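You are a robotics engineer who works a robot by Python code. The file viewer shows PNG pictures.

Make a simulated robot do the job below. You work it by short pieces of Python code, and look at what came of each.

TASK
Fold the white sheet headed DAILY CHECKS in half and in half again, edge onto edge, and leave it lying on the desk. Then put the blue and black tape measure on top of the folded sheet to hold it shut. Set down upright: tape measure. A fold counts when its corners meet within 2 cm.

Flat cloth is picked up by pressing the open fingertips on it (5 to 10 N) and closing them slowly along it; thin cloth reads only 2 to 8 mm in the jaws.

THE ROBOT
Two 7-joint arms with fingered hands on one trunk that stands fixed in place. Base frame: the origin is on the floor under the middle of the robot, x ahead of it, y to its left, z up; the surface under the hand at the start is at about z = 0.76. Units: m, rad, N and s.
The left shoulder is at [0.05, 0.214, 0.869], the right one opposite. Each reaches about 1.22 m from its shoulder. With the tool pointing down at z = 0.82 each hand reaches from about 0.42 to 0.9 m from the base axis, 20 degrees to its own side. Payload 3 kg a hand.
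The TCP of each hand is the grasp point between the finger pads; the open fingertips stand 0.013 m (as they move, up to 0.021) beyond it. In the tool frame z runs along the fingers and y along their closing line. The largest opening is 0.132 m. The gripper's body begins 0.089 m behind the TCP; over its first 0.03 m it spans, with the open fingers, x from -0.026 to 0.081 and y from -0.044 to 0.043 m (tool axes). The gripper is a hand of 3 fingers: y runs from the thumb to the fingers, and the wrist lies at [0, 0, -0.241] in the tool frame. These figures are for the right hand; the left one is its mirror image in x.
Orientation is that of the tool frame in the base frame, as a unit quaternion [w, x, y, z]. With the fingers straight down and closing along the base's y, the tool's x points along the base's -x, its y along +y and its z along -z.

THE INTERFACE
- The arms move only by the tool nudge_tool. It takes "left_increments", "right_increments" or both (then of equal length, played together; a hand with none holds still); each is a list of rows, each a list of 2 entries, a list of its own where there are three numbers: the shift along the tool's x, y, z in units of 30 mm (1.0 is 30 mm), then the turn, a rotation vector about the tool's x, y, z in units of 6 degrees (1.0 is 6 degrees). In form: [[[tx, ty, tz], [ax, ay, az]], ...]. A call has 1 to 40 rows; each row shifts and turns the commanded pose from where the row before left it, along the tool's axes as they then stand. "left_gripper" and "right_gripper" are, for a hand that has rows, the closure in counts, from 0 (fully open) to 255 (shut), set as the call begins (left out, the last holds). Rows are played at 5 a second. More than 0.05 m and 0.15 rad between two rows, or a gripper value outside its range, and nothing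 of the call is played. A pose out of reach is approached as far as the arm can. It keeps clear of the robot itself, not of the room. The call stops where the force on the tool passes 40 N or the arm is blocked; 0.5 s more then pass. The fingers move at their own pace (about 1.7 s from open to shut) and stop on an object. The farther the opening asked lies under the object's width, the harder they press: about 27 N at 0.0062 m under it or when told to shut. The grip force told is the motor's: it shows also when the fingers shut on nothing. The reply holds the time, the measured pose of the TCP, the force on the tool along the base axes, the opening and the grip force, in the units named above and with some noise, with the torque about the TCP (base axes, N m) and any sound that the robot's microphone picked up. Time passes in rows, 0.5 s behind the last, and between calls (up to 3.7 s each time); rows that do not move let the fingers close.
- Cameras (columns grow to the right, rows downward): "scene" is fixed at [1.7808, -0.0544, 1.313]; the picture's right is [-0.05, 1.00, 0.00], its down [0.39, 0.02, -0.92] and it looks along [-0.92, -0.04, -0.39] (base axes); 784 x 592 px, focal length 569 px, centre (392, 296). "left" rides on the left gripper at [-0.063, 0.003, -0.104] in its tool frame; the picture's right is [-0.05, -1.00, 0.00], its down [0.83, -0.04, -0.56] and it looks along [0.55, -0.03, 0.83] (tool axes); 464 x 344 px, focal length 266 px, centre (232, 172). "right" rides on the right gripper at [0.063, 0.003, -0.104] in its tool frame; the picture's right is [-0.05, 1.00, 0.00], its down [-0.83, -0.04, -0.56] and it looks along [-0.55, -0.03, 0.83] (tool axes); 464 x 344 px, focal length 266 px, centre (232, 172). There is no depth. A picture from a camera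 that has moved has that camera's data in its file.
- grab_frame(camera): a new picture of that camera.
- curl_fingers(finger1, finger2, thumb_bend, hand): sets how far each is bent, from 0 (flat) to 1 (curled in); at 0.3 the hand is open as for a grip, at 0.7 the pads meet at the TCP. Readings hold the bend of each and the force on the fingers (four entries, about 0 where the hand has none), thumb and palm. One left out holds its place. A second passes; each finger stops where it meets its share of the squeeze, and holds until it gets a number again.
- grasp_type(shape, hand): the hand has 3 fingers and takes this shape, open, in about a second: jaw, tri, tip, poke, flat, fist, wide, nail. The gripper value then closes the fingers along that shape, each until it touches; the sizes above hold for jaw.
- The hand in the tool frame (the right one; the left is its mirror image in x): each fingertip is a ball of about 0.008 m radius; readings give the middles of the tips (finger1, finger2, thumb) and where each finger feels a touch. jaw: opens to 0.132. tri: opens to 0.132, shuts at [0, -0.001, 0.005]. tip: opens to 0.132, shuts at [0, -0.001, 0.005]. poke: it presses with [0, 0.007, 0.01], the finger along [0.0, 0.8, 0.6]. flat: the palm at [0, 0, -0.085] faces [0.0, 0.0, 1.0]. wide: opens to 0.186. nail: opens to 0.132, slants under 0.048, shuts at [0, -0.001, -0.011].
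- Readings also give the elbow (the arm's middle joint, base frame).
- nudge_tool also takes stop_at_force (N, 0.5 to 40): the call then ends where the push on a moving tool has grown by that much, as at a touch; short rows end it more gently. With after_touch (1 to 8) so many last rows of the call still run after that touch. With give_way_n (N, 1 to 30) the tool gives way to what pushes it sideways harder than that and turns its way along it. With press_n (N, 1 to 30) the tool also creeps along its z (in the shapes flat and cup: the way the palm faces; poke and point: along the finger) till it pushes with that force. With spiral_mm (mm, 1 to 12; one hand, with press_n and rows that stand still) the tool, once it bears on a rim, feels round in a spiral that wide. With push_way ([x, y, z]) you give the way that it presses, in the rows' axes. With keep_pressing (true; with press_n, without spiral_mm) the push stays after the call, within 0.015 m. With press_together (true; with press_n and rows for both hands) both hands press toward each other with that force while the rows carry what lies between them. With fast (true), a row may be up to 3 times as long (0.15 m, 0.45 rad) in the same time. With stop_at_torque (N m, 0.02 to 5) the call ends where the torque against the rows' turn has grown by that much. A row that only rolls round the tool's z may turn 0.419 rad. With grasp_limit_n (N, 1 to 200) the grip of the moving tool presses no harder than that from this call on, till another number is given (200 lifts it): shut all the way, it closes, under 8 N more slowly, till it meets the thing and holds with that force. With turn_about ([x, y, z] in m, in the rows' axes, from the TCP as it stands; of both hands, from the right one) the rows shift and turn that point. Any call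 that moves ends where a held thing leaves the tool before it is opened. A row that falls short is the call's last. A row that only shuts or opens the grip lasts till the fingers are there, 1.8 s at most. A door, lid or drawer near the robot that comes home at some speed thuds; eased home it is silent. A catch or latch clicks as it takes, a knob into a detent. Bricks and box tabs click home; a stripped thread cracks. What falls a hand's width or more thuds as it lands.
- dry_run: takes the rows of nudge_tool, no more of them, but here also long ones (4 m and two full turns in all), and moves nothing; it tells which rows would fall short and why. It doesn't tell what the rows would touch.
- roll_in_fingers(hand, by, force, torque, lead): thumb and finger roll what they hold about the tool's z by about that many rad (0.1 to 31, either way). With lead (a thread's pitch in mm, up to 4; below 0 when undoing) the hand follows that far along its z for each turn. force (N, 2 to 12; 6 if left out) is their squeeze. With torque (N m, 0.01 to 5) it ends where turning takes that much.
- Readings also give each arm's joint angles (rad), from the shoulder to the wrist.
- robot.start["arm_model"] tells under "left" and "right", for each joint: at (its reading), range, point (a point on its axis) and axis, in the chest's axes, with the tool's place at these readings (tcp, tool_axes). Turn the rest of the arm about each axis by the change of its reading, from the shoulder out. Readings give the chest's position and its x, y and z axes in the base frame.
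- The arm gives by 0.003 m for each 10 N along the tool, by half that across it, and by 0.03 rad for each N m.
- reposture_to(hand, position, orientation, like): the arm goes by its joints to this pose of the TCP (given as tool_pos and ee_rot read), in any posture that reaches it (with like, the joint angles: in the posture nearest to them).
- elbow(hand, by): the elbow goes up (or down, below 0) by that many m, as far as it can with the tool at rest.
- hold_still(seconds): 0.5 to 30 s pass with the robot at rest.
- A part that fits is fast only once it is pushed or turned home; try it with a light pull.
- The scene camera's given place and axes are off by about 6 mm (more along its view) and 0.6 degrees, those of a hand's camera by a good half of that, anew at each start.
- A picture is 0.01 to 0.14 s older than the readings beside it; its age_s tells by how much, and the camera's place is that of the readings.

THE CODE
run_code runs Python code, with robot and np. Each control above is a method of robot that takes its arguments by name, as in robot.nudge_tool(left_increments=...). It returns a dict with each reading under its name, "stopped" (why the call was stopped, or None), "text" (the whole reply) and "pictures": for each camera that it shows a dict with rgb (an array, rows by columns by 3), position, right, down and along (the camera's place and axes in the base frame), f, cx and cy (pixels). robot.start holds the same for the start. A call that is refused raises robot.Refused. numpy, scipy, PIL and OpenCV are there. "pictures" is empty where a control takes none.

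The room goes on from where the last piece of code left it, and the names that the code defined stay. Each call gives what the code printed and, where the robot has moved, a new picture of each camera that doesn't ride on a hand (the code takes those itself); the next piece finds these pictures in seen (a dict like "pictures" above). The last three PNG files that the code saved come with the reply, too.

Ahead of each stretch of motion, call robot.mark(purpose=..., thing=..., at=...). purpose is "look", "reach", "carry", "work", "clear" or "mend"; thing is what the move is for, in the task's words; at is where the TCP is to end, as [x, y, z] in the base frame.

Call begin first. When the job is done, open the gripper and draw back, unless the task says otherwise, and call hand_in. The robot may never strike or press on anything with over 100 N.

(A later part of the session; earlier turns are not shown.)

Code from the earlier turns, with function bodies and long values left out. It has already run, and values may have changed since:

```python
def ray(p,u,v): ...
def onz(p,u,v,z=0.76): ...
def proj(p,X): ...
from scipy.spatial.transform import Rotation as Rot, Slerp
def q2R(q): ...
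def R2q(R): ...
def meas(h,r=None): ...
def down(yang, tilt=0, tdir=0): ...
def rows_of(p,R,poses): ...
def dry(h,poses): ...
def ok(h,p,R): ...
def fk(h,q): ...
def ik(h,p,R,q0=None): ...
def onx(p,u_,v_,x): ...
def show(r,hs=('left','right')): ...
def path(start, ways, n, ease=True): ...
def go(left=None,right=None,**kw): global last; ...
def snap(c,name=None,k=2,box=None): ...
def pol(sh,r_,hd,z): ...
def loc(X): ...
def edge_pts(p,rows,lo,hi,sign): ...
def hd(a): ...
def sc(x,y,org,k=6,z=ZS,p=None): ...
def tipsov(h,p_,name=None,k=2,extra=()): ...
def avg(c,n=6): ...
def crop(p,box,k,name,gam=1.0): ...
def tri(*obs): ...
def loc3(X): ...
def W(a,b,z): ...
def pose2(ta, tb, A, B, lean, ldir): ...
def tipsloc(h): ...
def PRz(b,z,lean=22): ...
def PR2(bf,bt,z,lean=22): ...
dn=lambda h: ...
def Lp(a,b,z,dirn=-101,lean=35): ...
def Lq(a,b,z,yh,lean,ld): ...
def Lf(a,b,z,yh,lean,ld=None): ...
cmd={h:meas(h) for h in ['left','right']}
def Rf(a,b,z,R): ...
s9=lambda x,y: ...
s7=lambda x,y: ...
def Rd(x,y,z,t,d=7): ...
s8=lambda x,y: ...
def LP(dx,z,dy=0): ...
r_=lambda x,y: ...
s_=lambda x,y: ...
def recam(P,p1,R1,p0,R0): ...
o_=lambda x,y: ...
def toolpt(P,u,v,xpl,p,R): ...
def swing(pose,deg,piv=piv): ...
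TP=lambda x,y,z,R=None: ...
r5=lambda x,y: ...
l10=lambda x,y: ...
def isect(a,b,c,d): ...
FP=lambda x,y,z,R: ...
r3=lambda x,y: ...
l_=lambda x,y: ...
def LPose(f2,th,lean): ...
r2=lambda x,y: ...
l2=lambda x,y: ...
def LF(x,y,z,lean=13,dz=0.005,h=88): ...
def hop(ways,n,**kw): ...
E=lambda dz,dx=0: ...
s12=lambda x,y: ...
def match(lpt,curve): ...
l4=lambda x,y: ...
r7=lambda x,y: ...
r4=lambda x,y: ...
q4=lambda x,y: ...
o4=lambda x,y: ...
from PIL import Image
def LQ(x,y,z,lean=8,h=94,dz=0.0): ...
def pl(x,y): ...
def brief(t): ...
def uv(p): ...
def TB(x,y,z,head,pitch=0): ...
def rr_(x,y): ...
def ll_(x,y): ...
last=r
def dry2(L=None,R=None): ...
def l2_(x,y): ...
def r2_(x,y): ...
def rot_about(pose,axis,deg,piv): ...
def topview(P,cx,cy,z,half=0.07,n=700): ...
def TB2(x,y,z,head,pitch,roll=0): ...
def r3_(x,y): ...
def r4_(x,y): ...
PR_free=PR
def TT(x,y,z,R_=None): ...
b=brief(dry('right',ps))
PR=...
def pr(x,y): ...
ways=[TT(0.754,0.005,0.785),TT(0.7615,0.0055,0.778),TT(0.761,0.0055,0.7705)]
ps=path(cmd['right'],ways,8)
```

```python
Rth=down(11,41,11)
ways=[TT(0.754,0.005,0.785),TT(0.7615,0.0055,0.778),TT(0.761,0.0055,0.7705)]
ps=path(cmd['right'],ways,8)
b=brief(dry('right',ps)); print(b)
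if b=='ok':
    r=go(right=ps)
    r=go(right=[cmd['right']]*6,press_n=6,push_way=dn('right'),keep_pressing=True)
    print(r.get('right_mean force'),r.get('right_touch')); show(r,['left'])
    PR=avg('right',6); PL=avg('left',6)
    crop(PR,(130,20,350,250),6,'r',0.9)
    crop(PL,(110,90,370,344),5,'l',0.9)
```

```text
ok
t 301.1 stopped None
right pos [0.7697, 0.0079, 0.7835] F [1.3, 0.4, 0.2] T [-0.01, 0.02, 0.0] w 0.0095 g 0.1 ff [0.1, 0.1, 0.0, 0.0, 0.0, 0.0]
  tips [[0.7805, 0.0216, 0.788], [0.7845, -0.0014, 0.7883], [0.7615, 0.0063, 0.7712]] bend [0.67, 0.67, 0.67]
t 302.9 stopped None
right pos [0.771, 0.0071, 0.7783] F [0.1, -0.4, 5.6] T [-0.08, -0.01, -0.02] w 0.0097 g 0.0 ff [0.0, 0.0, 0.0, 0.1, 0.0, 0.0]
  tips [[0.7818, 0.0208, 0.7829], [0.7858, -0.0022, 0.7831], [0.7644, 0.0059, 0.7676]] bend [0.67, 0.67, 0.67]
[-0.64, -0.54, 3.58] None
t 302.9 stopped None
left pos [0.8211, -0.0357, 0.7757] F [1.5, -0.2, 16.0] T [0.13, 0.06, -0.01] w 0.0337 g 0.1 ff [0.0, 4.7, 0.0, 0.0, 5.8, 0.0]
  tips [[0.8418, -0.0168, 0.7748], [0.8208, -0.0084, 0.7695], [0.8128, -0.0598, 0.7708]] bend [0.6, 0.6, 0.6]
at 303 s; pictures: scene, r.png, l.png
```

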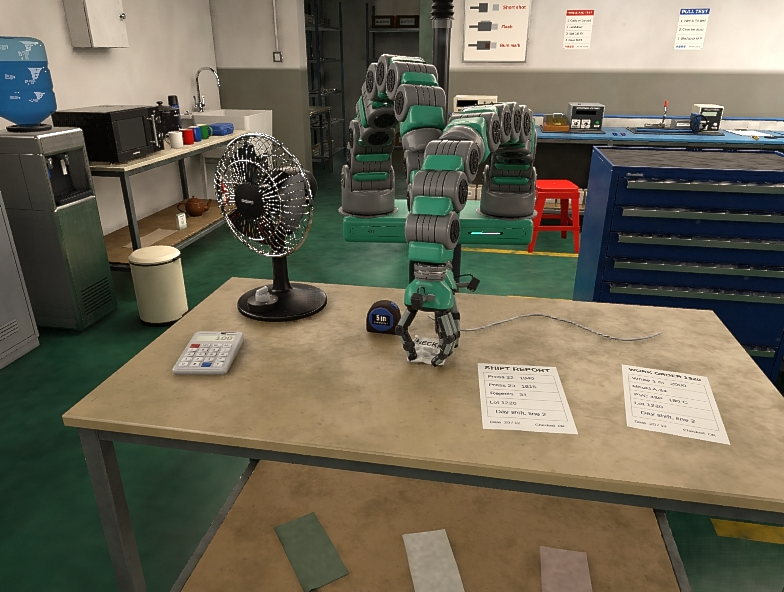

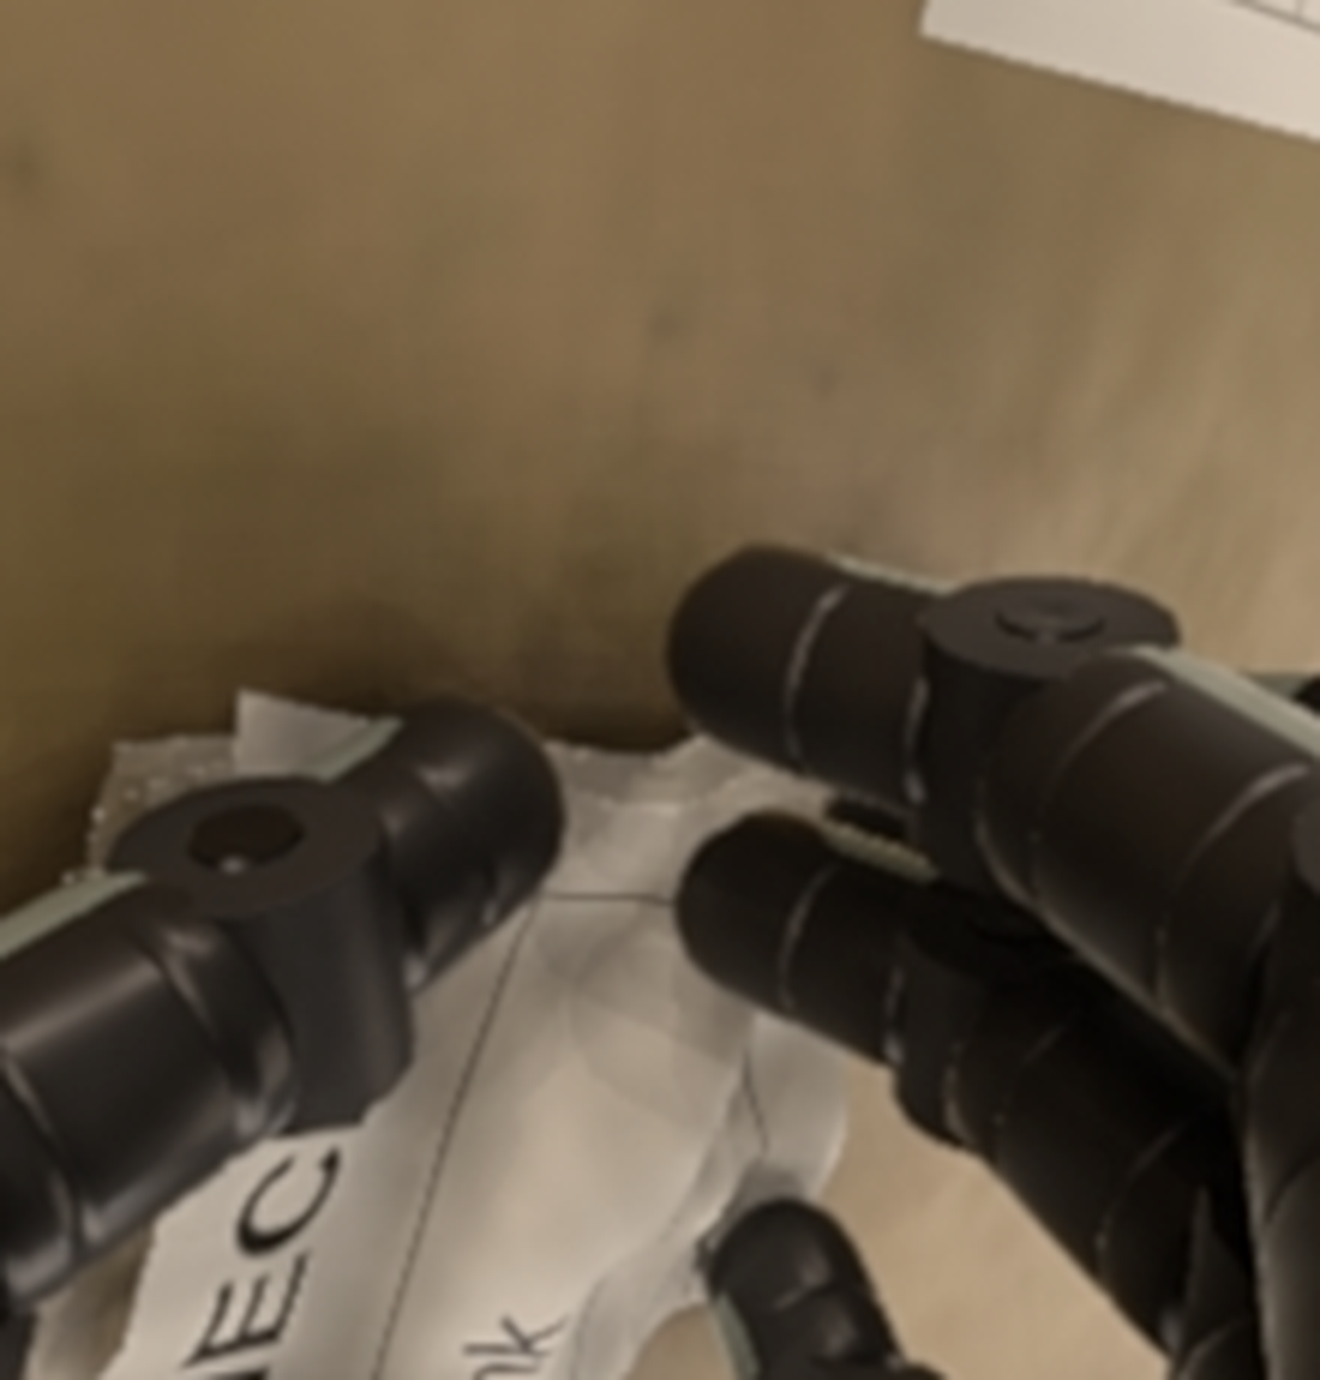

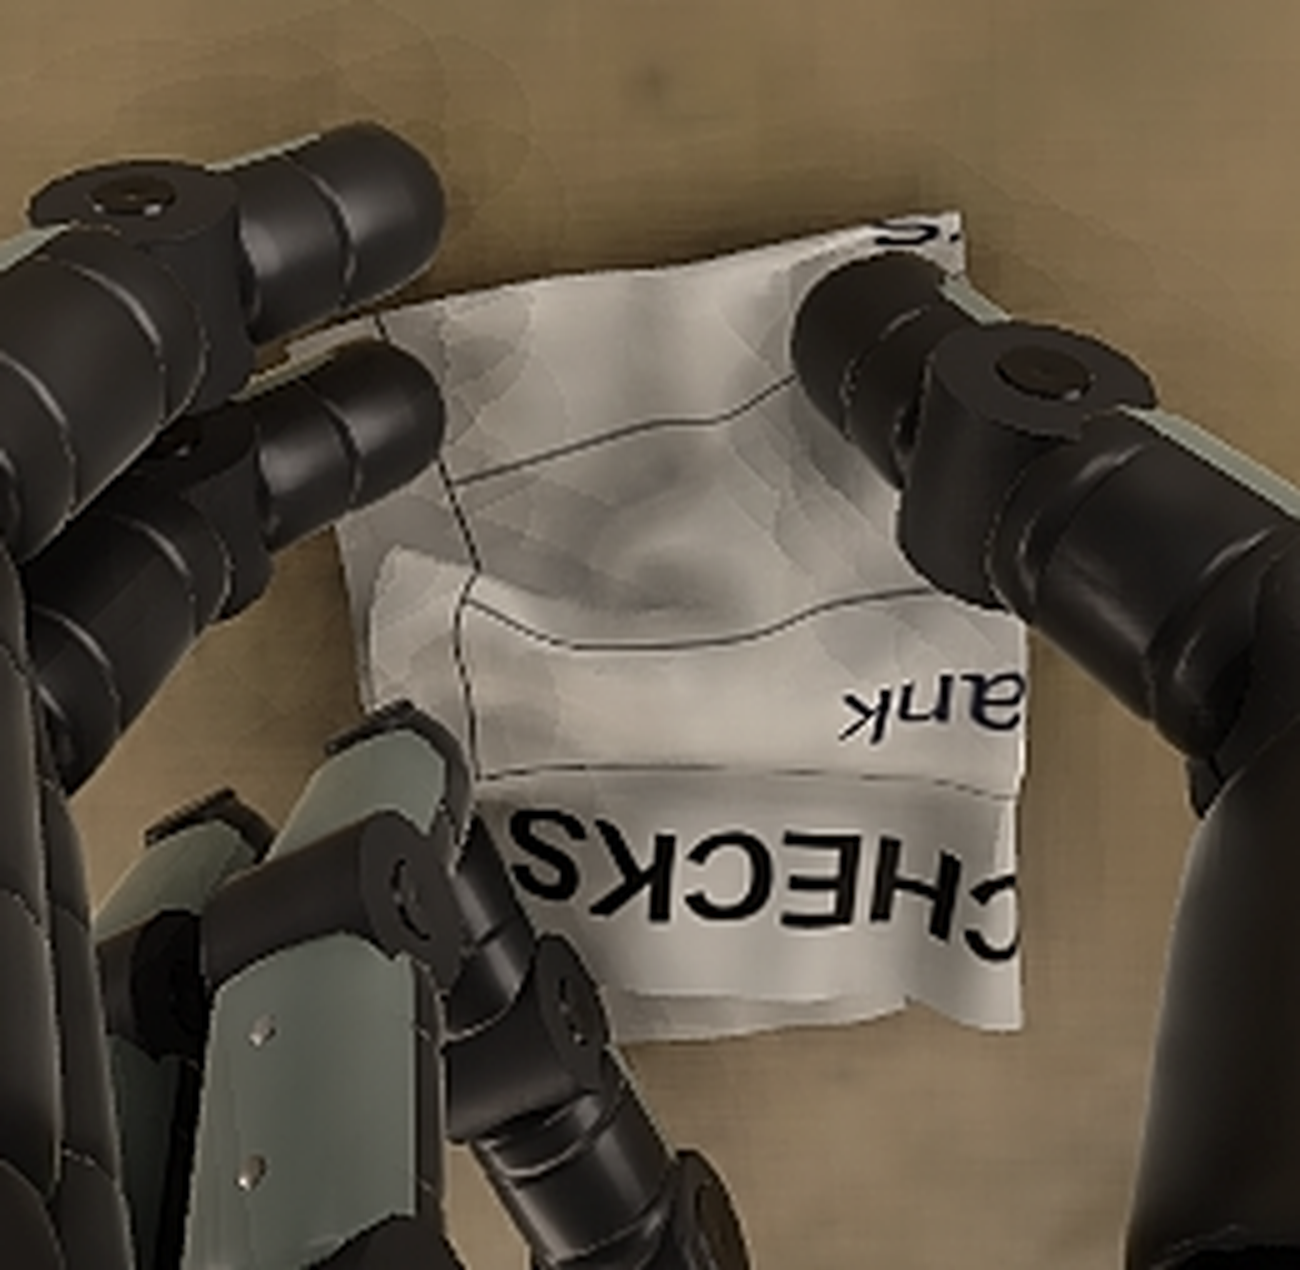

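```python
print(cmd)
print(meas('right'), meas('left'))
PR=avg('right',4); PL=avg('left',4); PS=avg('scene',4)
crop(PR,(130,20,350,250),5,'r')
crop(PL,(110,90,370,344),4,'l')
```

```text
{'left': (array([ 0.8209, -0.0364,  0.7766]), array([[-0.9098,  0.3531,  0.2181],
       [ 0.3545,  0.9344, -0.0343],
       [-0.2159,  0.0461, -0.9753]])), 'right': (array([0.771 , 0.0071, 0.7783]), array([[-0.1907,  0.7383,  0.6469],
       [ 0.9816,  0.1412,  0.1283],
       [ 0.0034,  0.6595, -0.7517]]))}
(array([0.771 , 0.0071, 0.7783]), array([[-0.1907,  0.7383,  0.6469],
       [ 0.9816,  0.1412,  0.1283],
       [ 0.0034,  0.6595, -0.7517]])) (array([ 0.8211, -0.0357,  0.7757]), array([[-0.9092,  0.3511,  0.2239],
       [ 0.3524,  0.9352, -0.0352],
       [-0.2217,  0.0469, -0.974 ]]))
at 303 s; pictures: r.png, l.png
```

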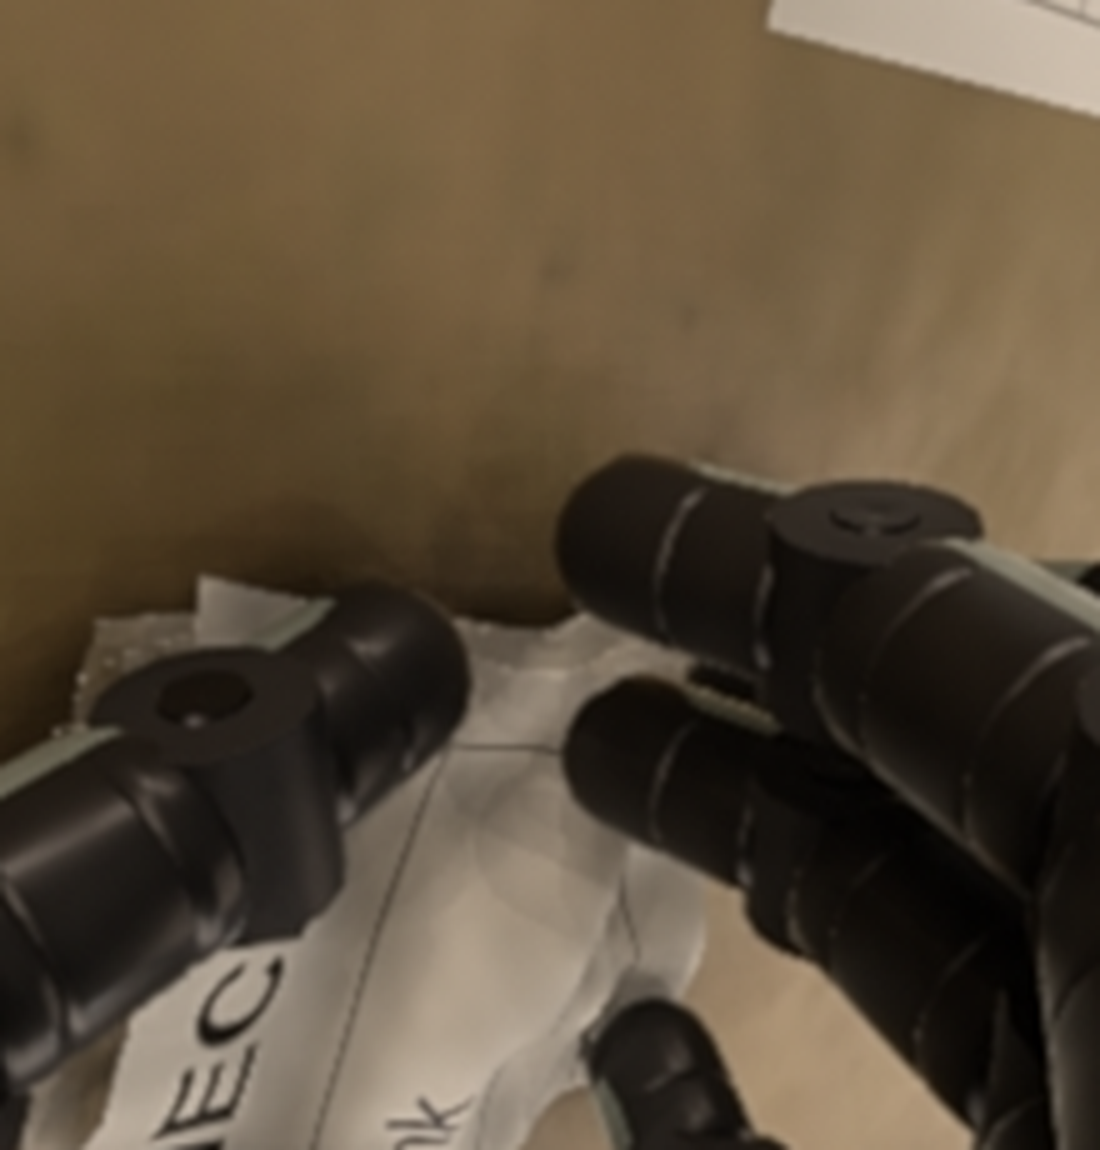

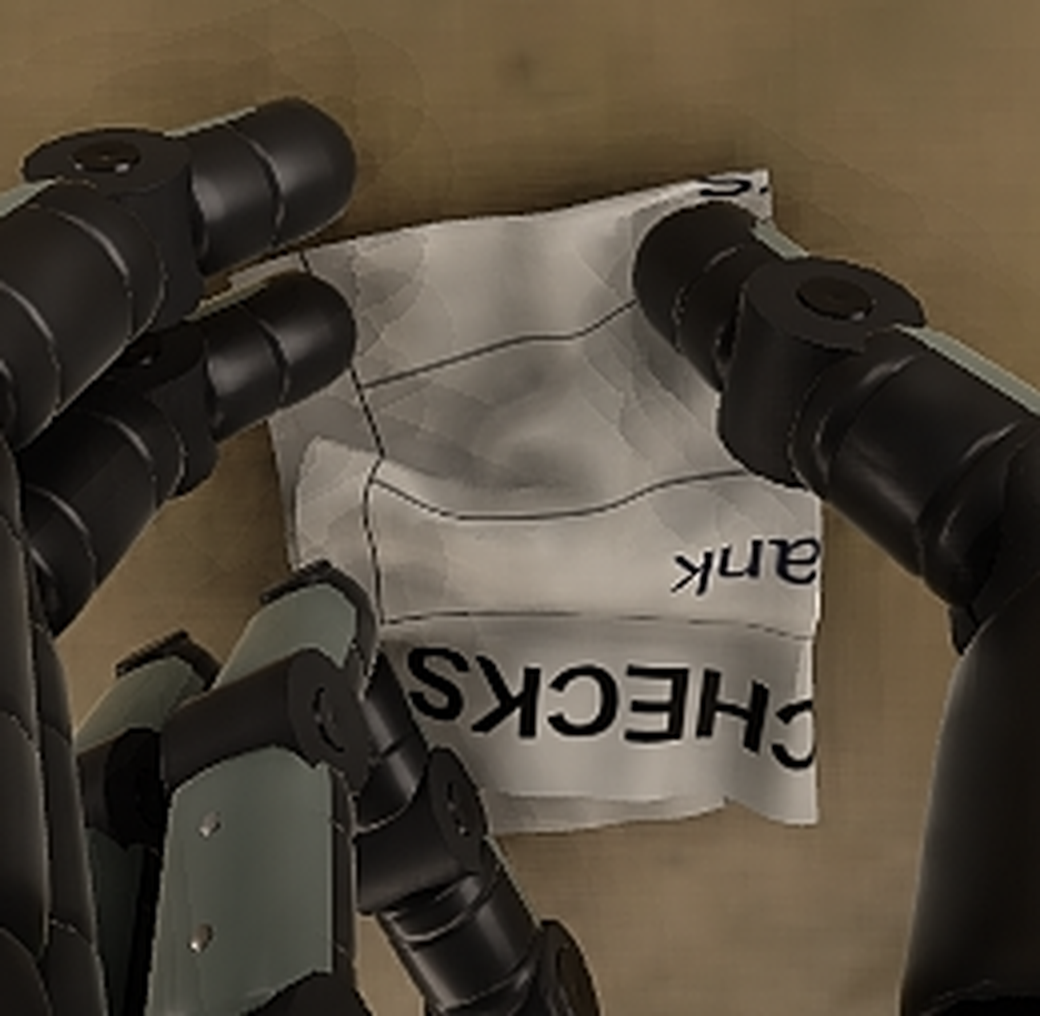

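```python
p0,R0=cmd['right']
tgt=p0+0.012*hd(178)
robot.mark(purpose='work',thing='sheet DAILY CHECKS',at=[float(x) for x in tgt])
go(right=path(cmd['right'],[(tgt,R0)],8)+[(tgt,R0)],press_n=6,push_way=dn('right'),keep_pressing=True)
show(last,['left'])
PR=avg('right',4); PL=avg('left',4)
crop(PR,(130,20,350,250),6,'r',0.8)
crop(PL,(110,90,370,344),5,'l',0.8)
```

```text
t 305.1 stopped None
right pos [0.7593, 0.0072, 0.7819] F [4.5, -1.1, 6.9] T [-0.04, -0.03, 0.03] w 0.0101 g 0.2 ff [0.1, 0.0, 0.1, 0.0, 0.0, 0.1]
  tips [[0.7701, 0.0209, 0.7864], [0.7742, -0.002, 0.7867], [0.7516, 0.0054, 0.7693]] bend [0.67, 0.67, 0.67]
t 305.1 stopped None
left pos [0.821, -0.0355, 0.7758] F [0.3, 0.4, 16.3] T [0.04, 0.09, -0.01] w 0.0333 g 0.2 ff [0.1, 3.3, 0.1, 0.0, 7.2, 0.1]
  tips [[0.8417, -0.0166, 0.7749], [0.8206, -0.0082, 0.7697], [0.8127, -0.0596, 0.7708]] bend [0.6, 0.6, 0.6]
at 305 s; pictures: scene, r.png, l.png
```

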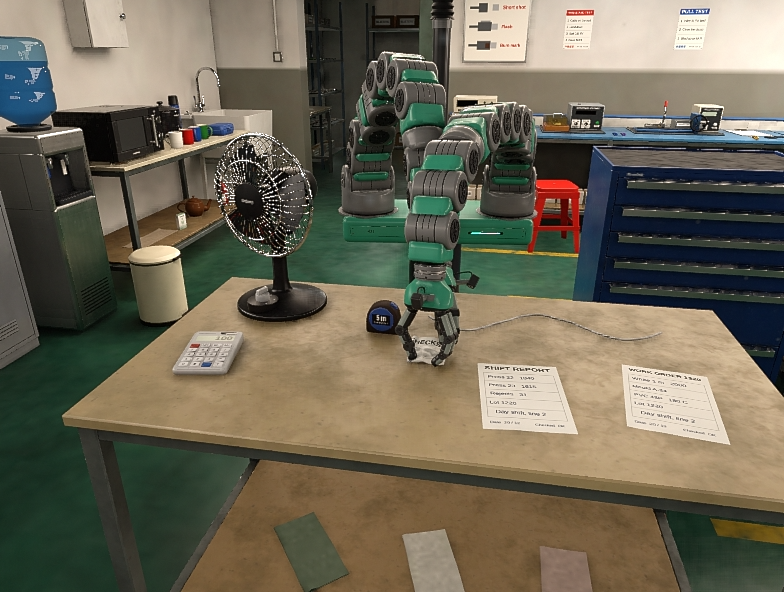

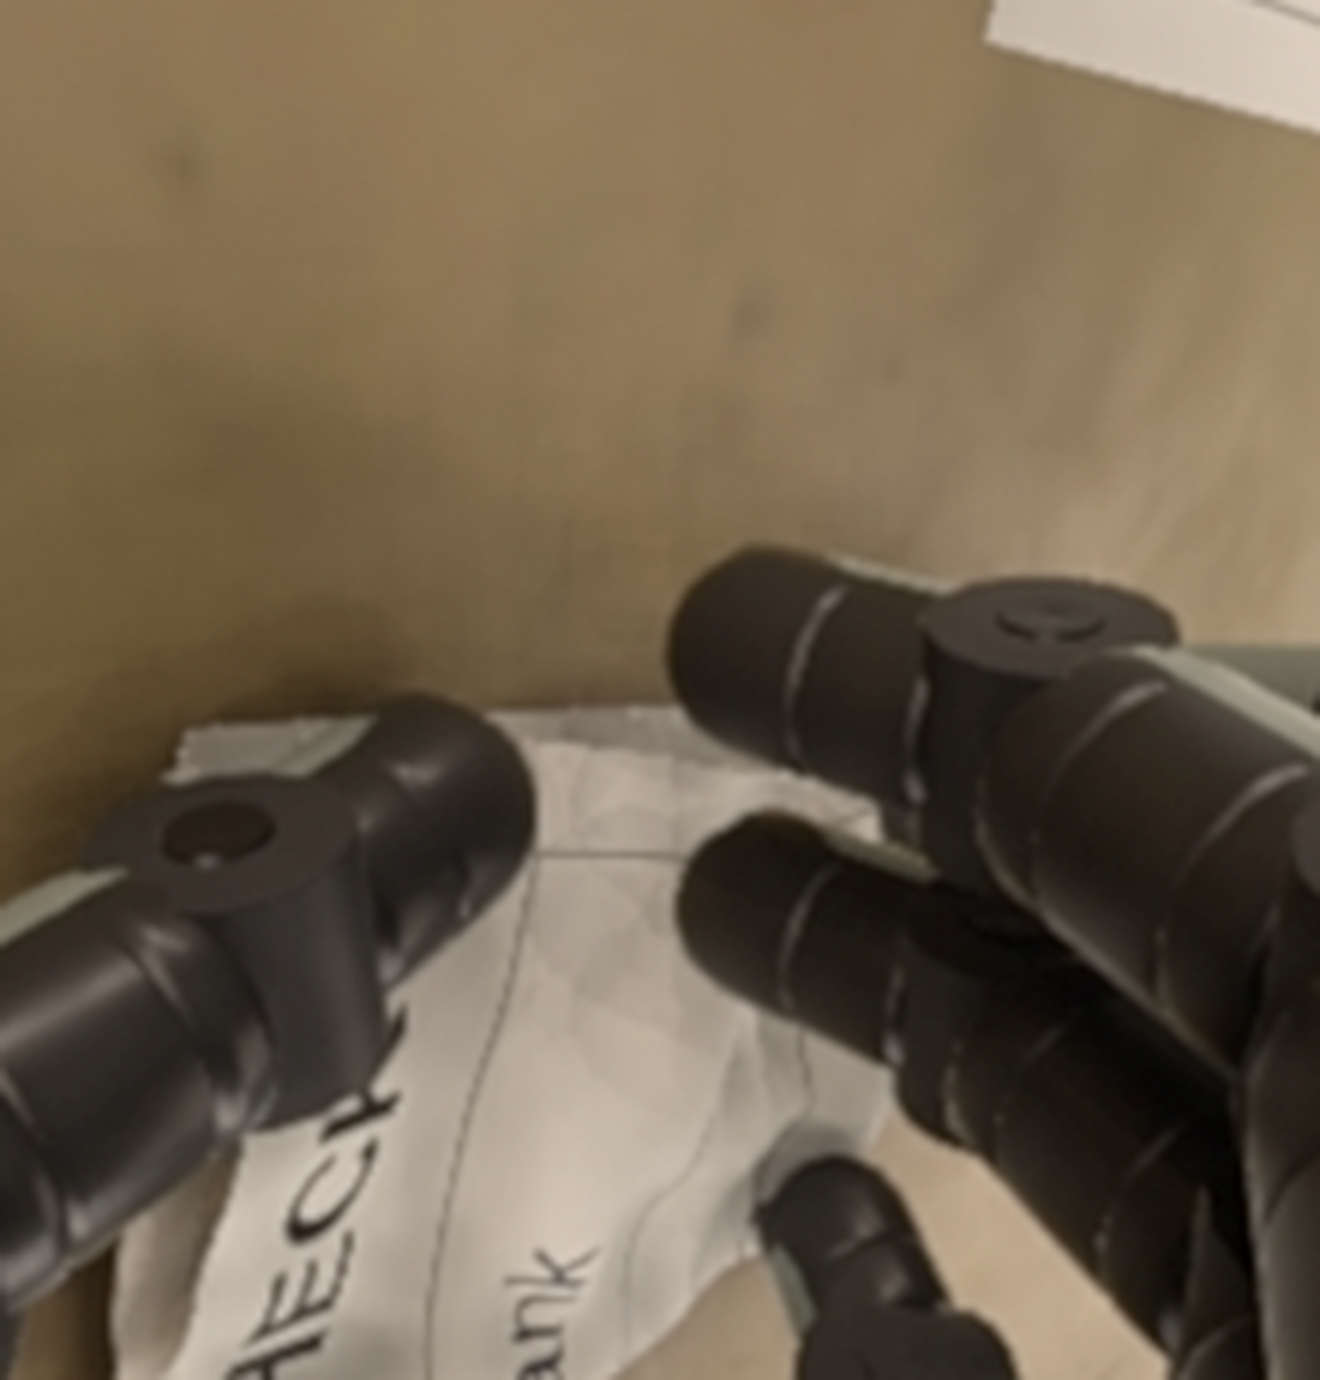

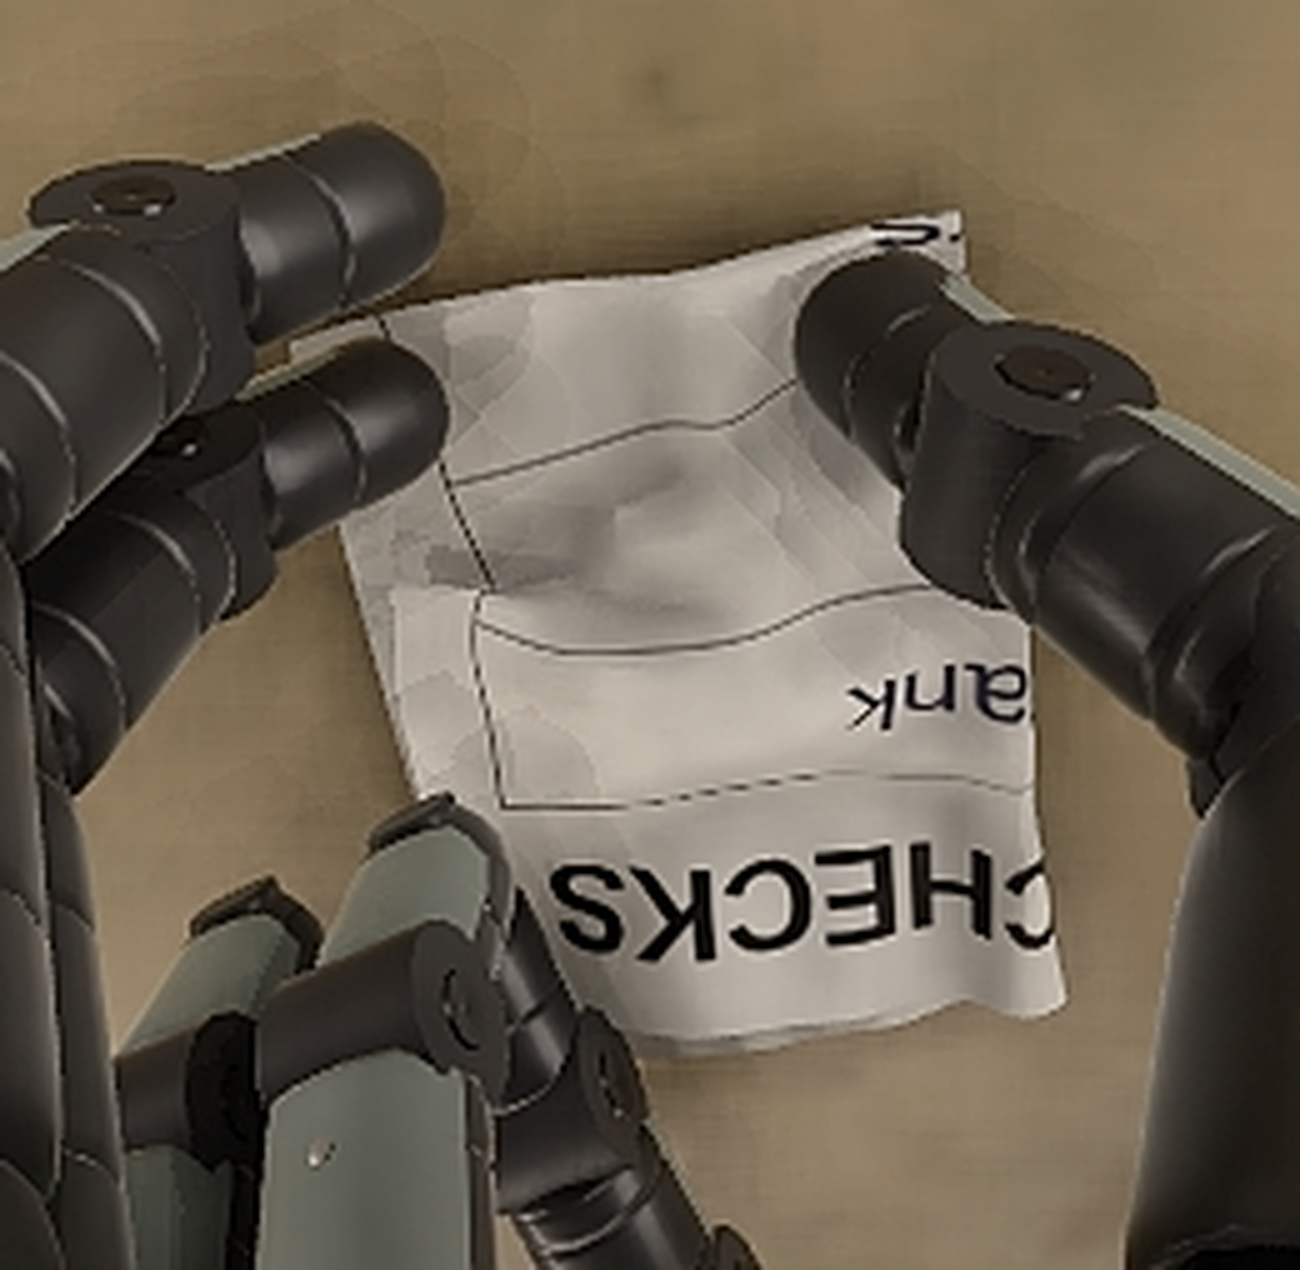

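```python
print('junction',tri((PR,*pr(538,853)),(PL,*pl(504,804))))
for z in (0.763,0.768,0.772):
    print(z,'L before',onz(PL,*pl(476,780),z).round(4),'L now',onz(PL,*pl(504,804),z).round(4),'R now',onz(PR,*pr(538,853),z).round(4))
print('foot corner',onz(PR,*pr(187,727),0.761).round(4), 'next',onz(PR,*pr(165,777),0.762).round(4))
crop(PR,(140,120,300,200),8,'r',0.7)
crop(PR,(120,160,300,344),6,'r2',0.7)
crop(PL,(160,170,280,270),10,'l',0.7)
```

```text
junction (array([ 0.7687, -0.0049,  0.7614]), [array([-1.,  2.]), array([-2. , -0.5])])
0.763 L before [ 0.7732 -0.0044  0.763 ] L now [ 0.7691 -0.0065  0.763 ] R now [ 0.7678 -0.0028  0.763 ]
0.768 L before [ 0.7765 -0.0063  0.768 ] L now [ 0.7726 -0.0083  0.768 ] R now [0.7635 0.0002 0.768 ]
0.772 L before [ 0.7791 -0.0078  0.772 ] L now [ 0.7753 -0.0097  0.772 ] R now [0.7601 0.0025 0.772 ]
foot corner [0.7352 0.0139 0.761 ] next [0.7328 0.0108 0.762 ]
at 305 s; pictures: r.png, r2.png, l.png
```

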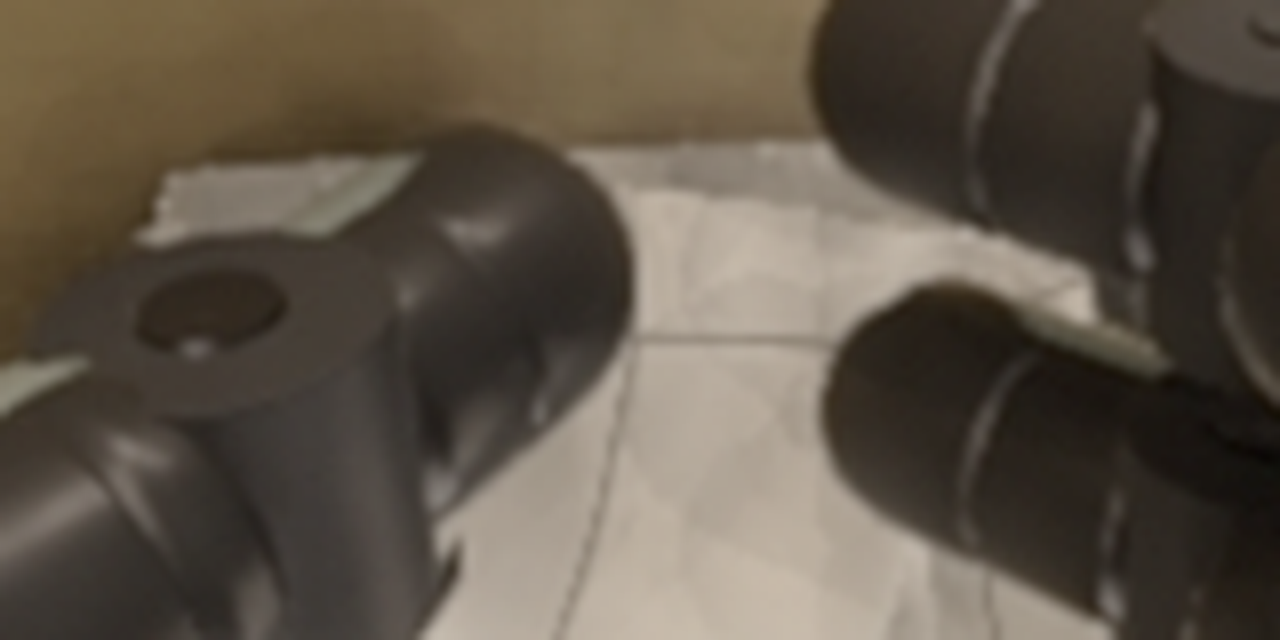

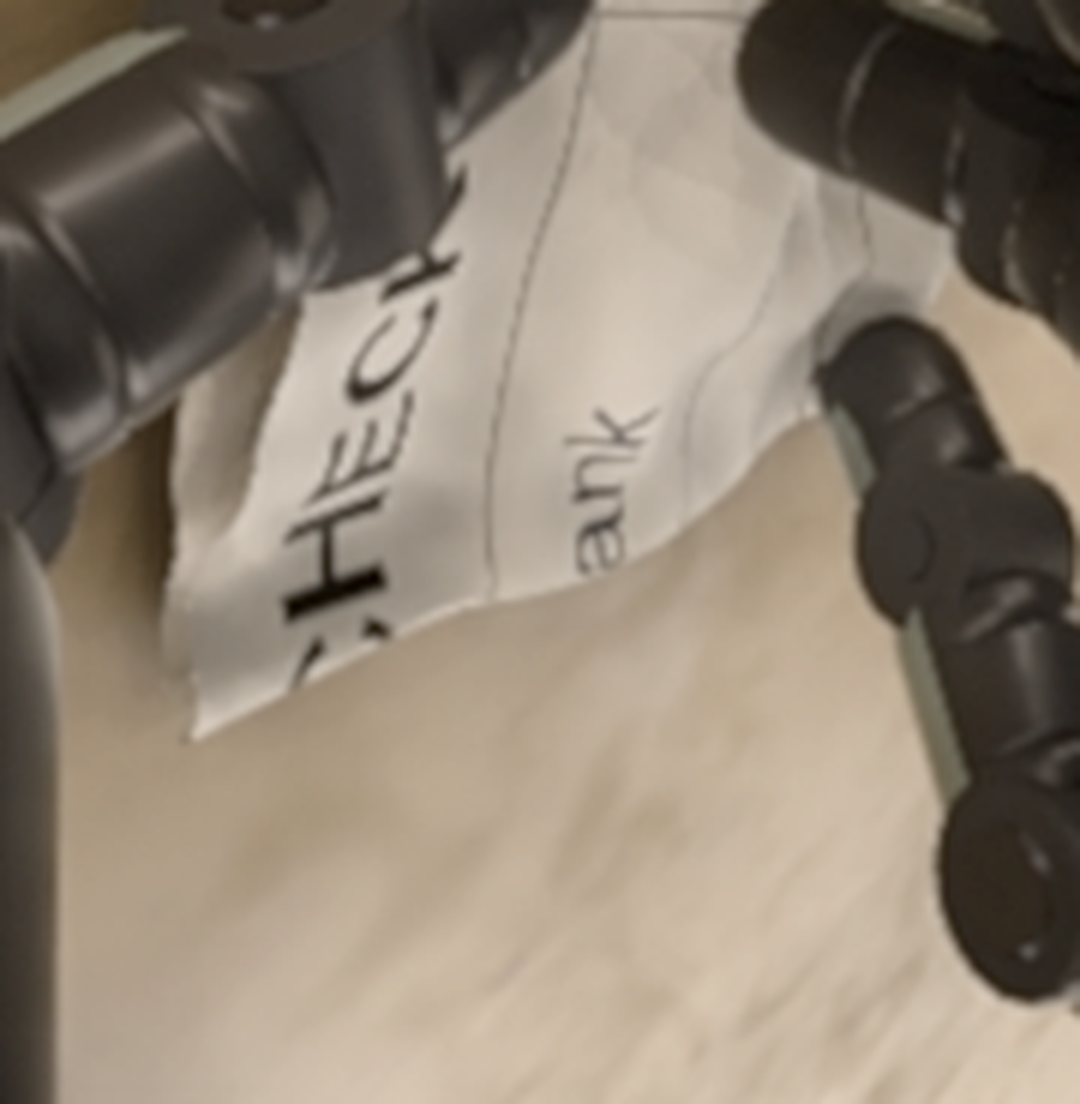

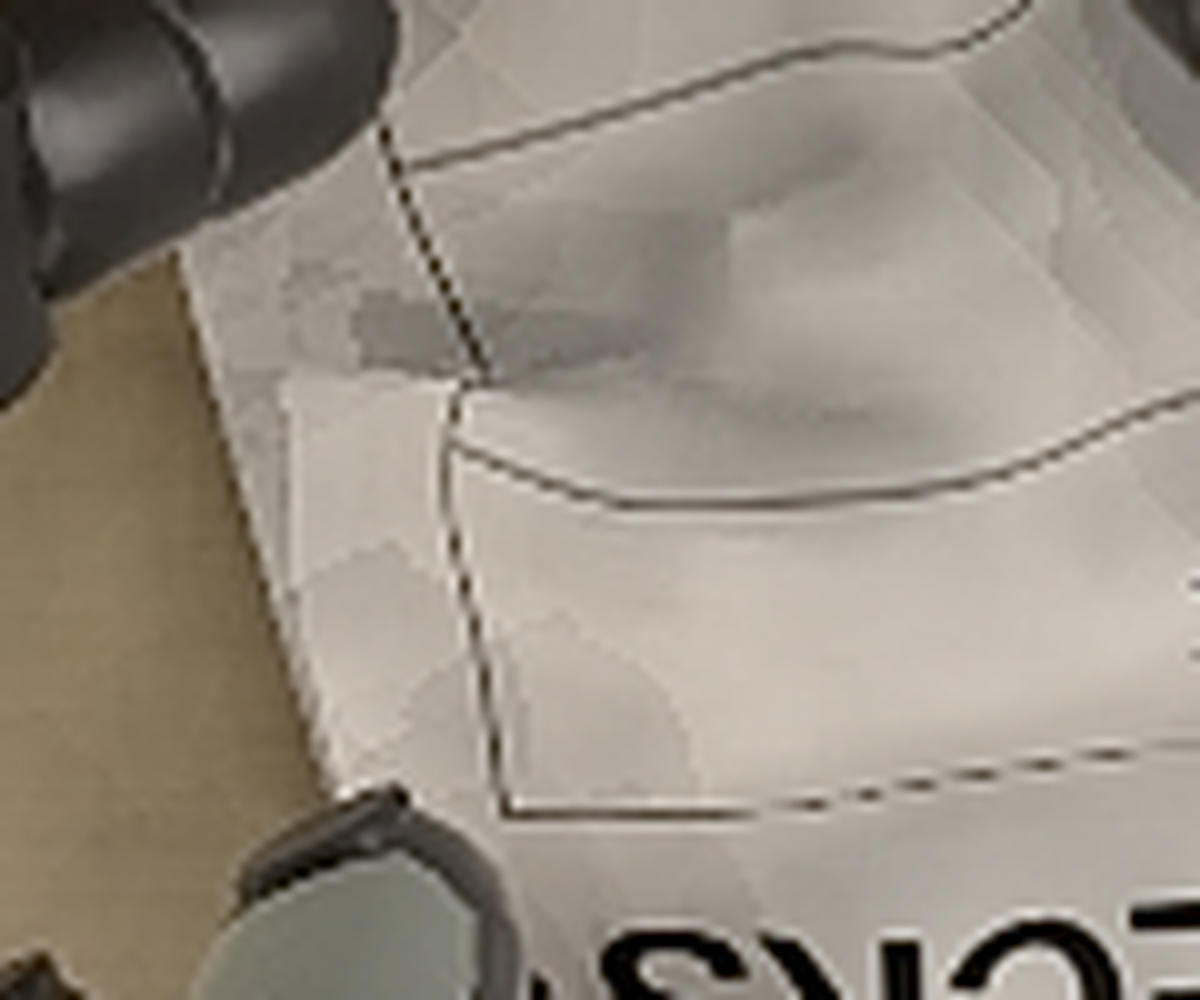

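```python
p1,R1=meas('right')
def recam(P,pa,Ra,pb,Rb):
    Q=dict(P); M=Rb@Ra.T
    Q['position']=pb+M@(np.array(P['position'])-pa)
    for k in('right','down','along'): Q[k]=M@np.array(P[k])
    return Q
PO=recam(PR,p1,R1,p0,R0)
o5=lambda x,y:(130+x/5,20+y/5)
r2=lambda x,y:(120+x/6,160+y/6)
print('cam',np.round(PR['position'],4))
for z in (0.763,0.770):
    print('z',z)
    print(' old outer edge',[onz(PO,*o5(*q),z).round(4)[:2].tolist() for q in [(135,1000),(105,1130)]])
    print(' new outer edge',[onz(PR,*r2(*q),z).round(4)[:2].tolist() for q in [(305,300),(250,470),(200,570)]])
    print(' old inner edge',[onz(PO,*o5(*q),z).round(4)[:2].tolist() for q in [(35,1080),(30,1150)]])
    print(' new inner edge',[onz(PR,*r2(*q),z).round(4)[:2].tolist() for q in [(180,390),(170,470),(178,540),(165,600)]])
    print(' old junction',onz(PO,*o5(447,745),z).round(4),'old outer corner',onz(PO,*o5(201,575),z).round(4),'old foot',onz(PO,*o5(96,621),z).round(4))
    print(' new crease corner',onz(PR,*r2(192,740),z).round(4))
print('crease corner tri',tri((PR,*r2(192,740)),(PL,*pl(1065,1003))))
```

```text
cam [0.6833 0.0559 0.8614]
z 0.763
 old outer edge [[0.7406, -0.0221], [0.737, -0.0359]]
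 new outer edge [[0.7383, -0.0223], [0.7329, -0.0377], [0.728, -0.0462]]
 old inner edge [[0.7307, -0.0268], [0.7296, -0.0345]]
 new inner edge [[0.7271, -0.0266], [0.7259, -0.0342], [0.7262, -0.0419], [0.7247, -0.0477]]
 old junction [ 0.7766 -0.0047  0.763 ] old outer corner [0.7482 0.0183 0.763 ] old foot [0.7388 0.0159 0.763 ]
 new crease corner [ 0.7264 -0.0657  0.763 ]
z 0.77
 old outer edge [[0.7373, -0.0164], [0.7339, -0.0292]]
 new outer edge [[0.7344, -0.0167], [0.7294, -0.031], [0.7248, -0.0389]]
 old inner edge [[0.728, -0.0207], [0.7271, -0.0278]]
 new inner edge [[0.724, -0.0208], [0.7228, -0.0278], [0.7231, -0.0349], [0.7218, -0.0404]]
 old junction [ 0.7706 -0.0002  0.77  ] old outer corner [0.7443 0.021  0.77  ] old foot [0.7355 0.0188 0.77  ]
 new crease corner [ 0.7233 -0.057   0.77  ]
crease corner tri (array([ 0.7252, -0.0629,  0.7656]), [array([-0.1,  0.7]), array([-0.5, -0.4])])
at 305 s; pictures: none, as the robot has not moved
```

```python
print(onz(PO,*o5(768,25),0.76).round(4), onz(PR,*pr(985,40),0.76).round(4))
print(Rot.from_matrix(R1@R0.T).as_rotvec(degrees=True).round(2))
PR=avg('right',8)
a=PR['rgb'][130:175,145:215].astype(float); a=np.clip((a-40)/(190-40),0,1)*255
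Image.fromarray(a.astype(np.uint8)).resize((70*16,45*16),Image.BICUBIC).save('r.png')
PS=avg('scene',6); crop(PS,(385,300,475,380),12,'s',0.7)
```

```text
[0.8145 0.065  0.76  ] [0.8157 0.0656 0.76  ]
[-0.22  0.13  0.1 ]
at 305 s; pictures: r.png, s.png
```

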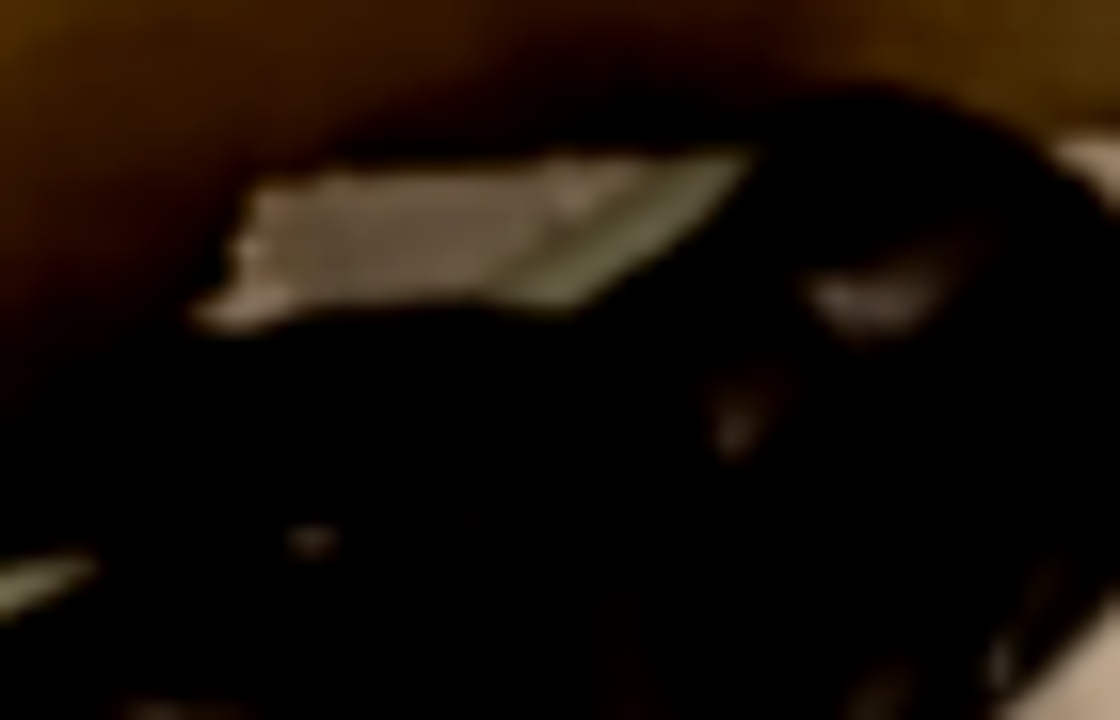

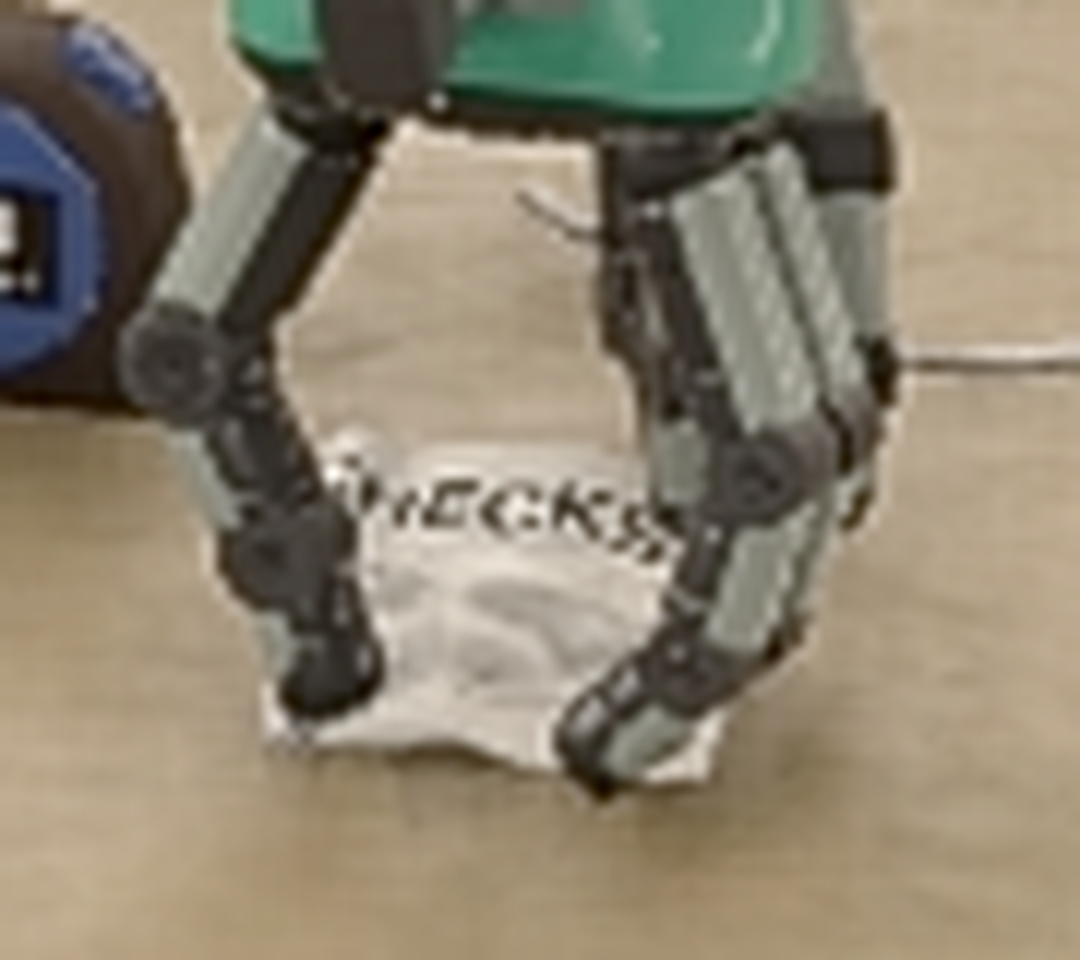

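```python
p,R=meas('right'); cmd['right']=(p+np.array([-0.0005,0,-0.0018]),R)
w=[(p+np.array([0,0,0.006]),Rth),TT(0.757,0.000,0.781),TT(0.764,-0.009,0.782)]
ps=path(cmd['right'],w,7)
print(brief(dry('right',ps)))
robot.mark(purpose='mend',thing='sheet DAILY CHECKS',at=[float(x) for x in w[-1][0]])
go(right=ps)
PR=avg('right',6); PL=avg('left',4)
crop(PR,(130,90,290,210),8,'r',0.7)
crop(PL,(110,90,370,344),5,'l',0.8)
```

```text
ok
t 306.8 stopped None
right pos [0.7722, -0.0068, 0.7926] F [-0.9, 0.6, 0.8] T [0.01, 0.0, 0.01] w 0.0094 g 0.2 ff [0.1, 0.0, 0.0, 0.0, 0.0, 0.1]
  tips [[0.783, 0.0069, 0.7971], [0.7871, -0.016, 0.7973], [0.7644, -0.0086, 0.78]] bend [0.67, 0.67, 0.67]
at 307 s; pictures: scene, r.png, l.png
```

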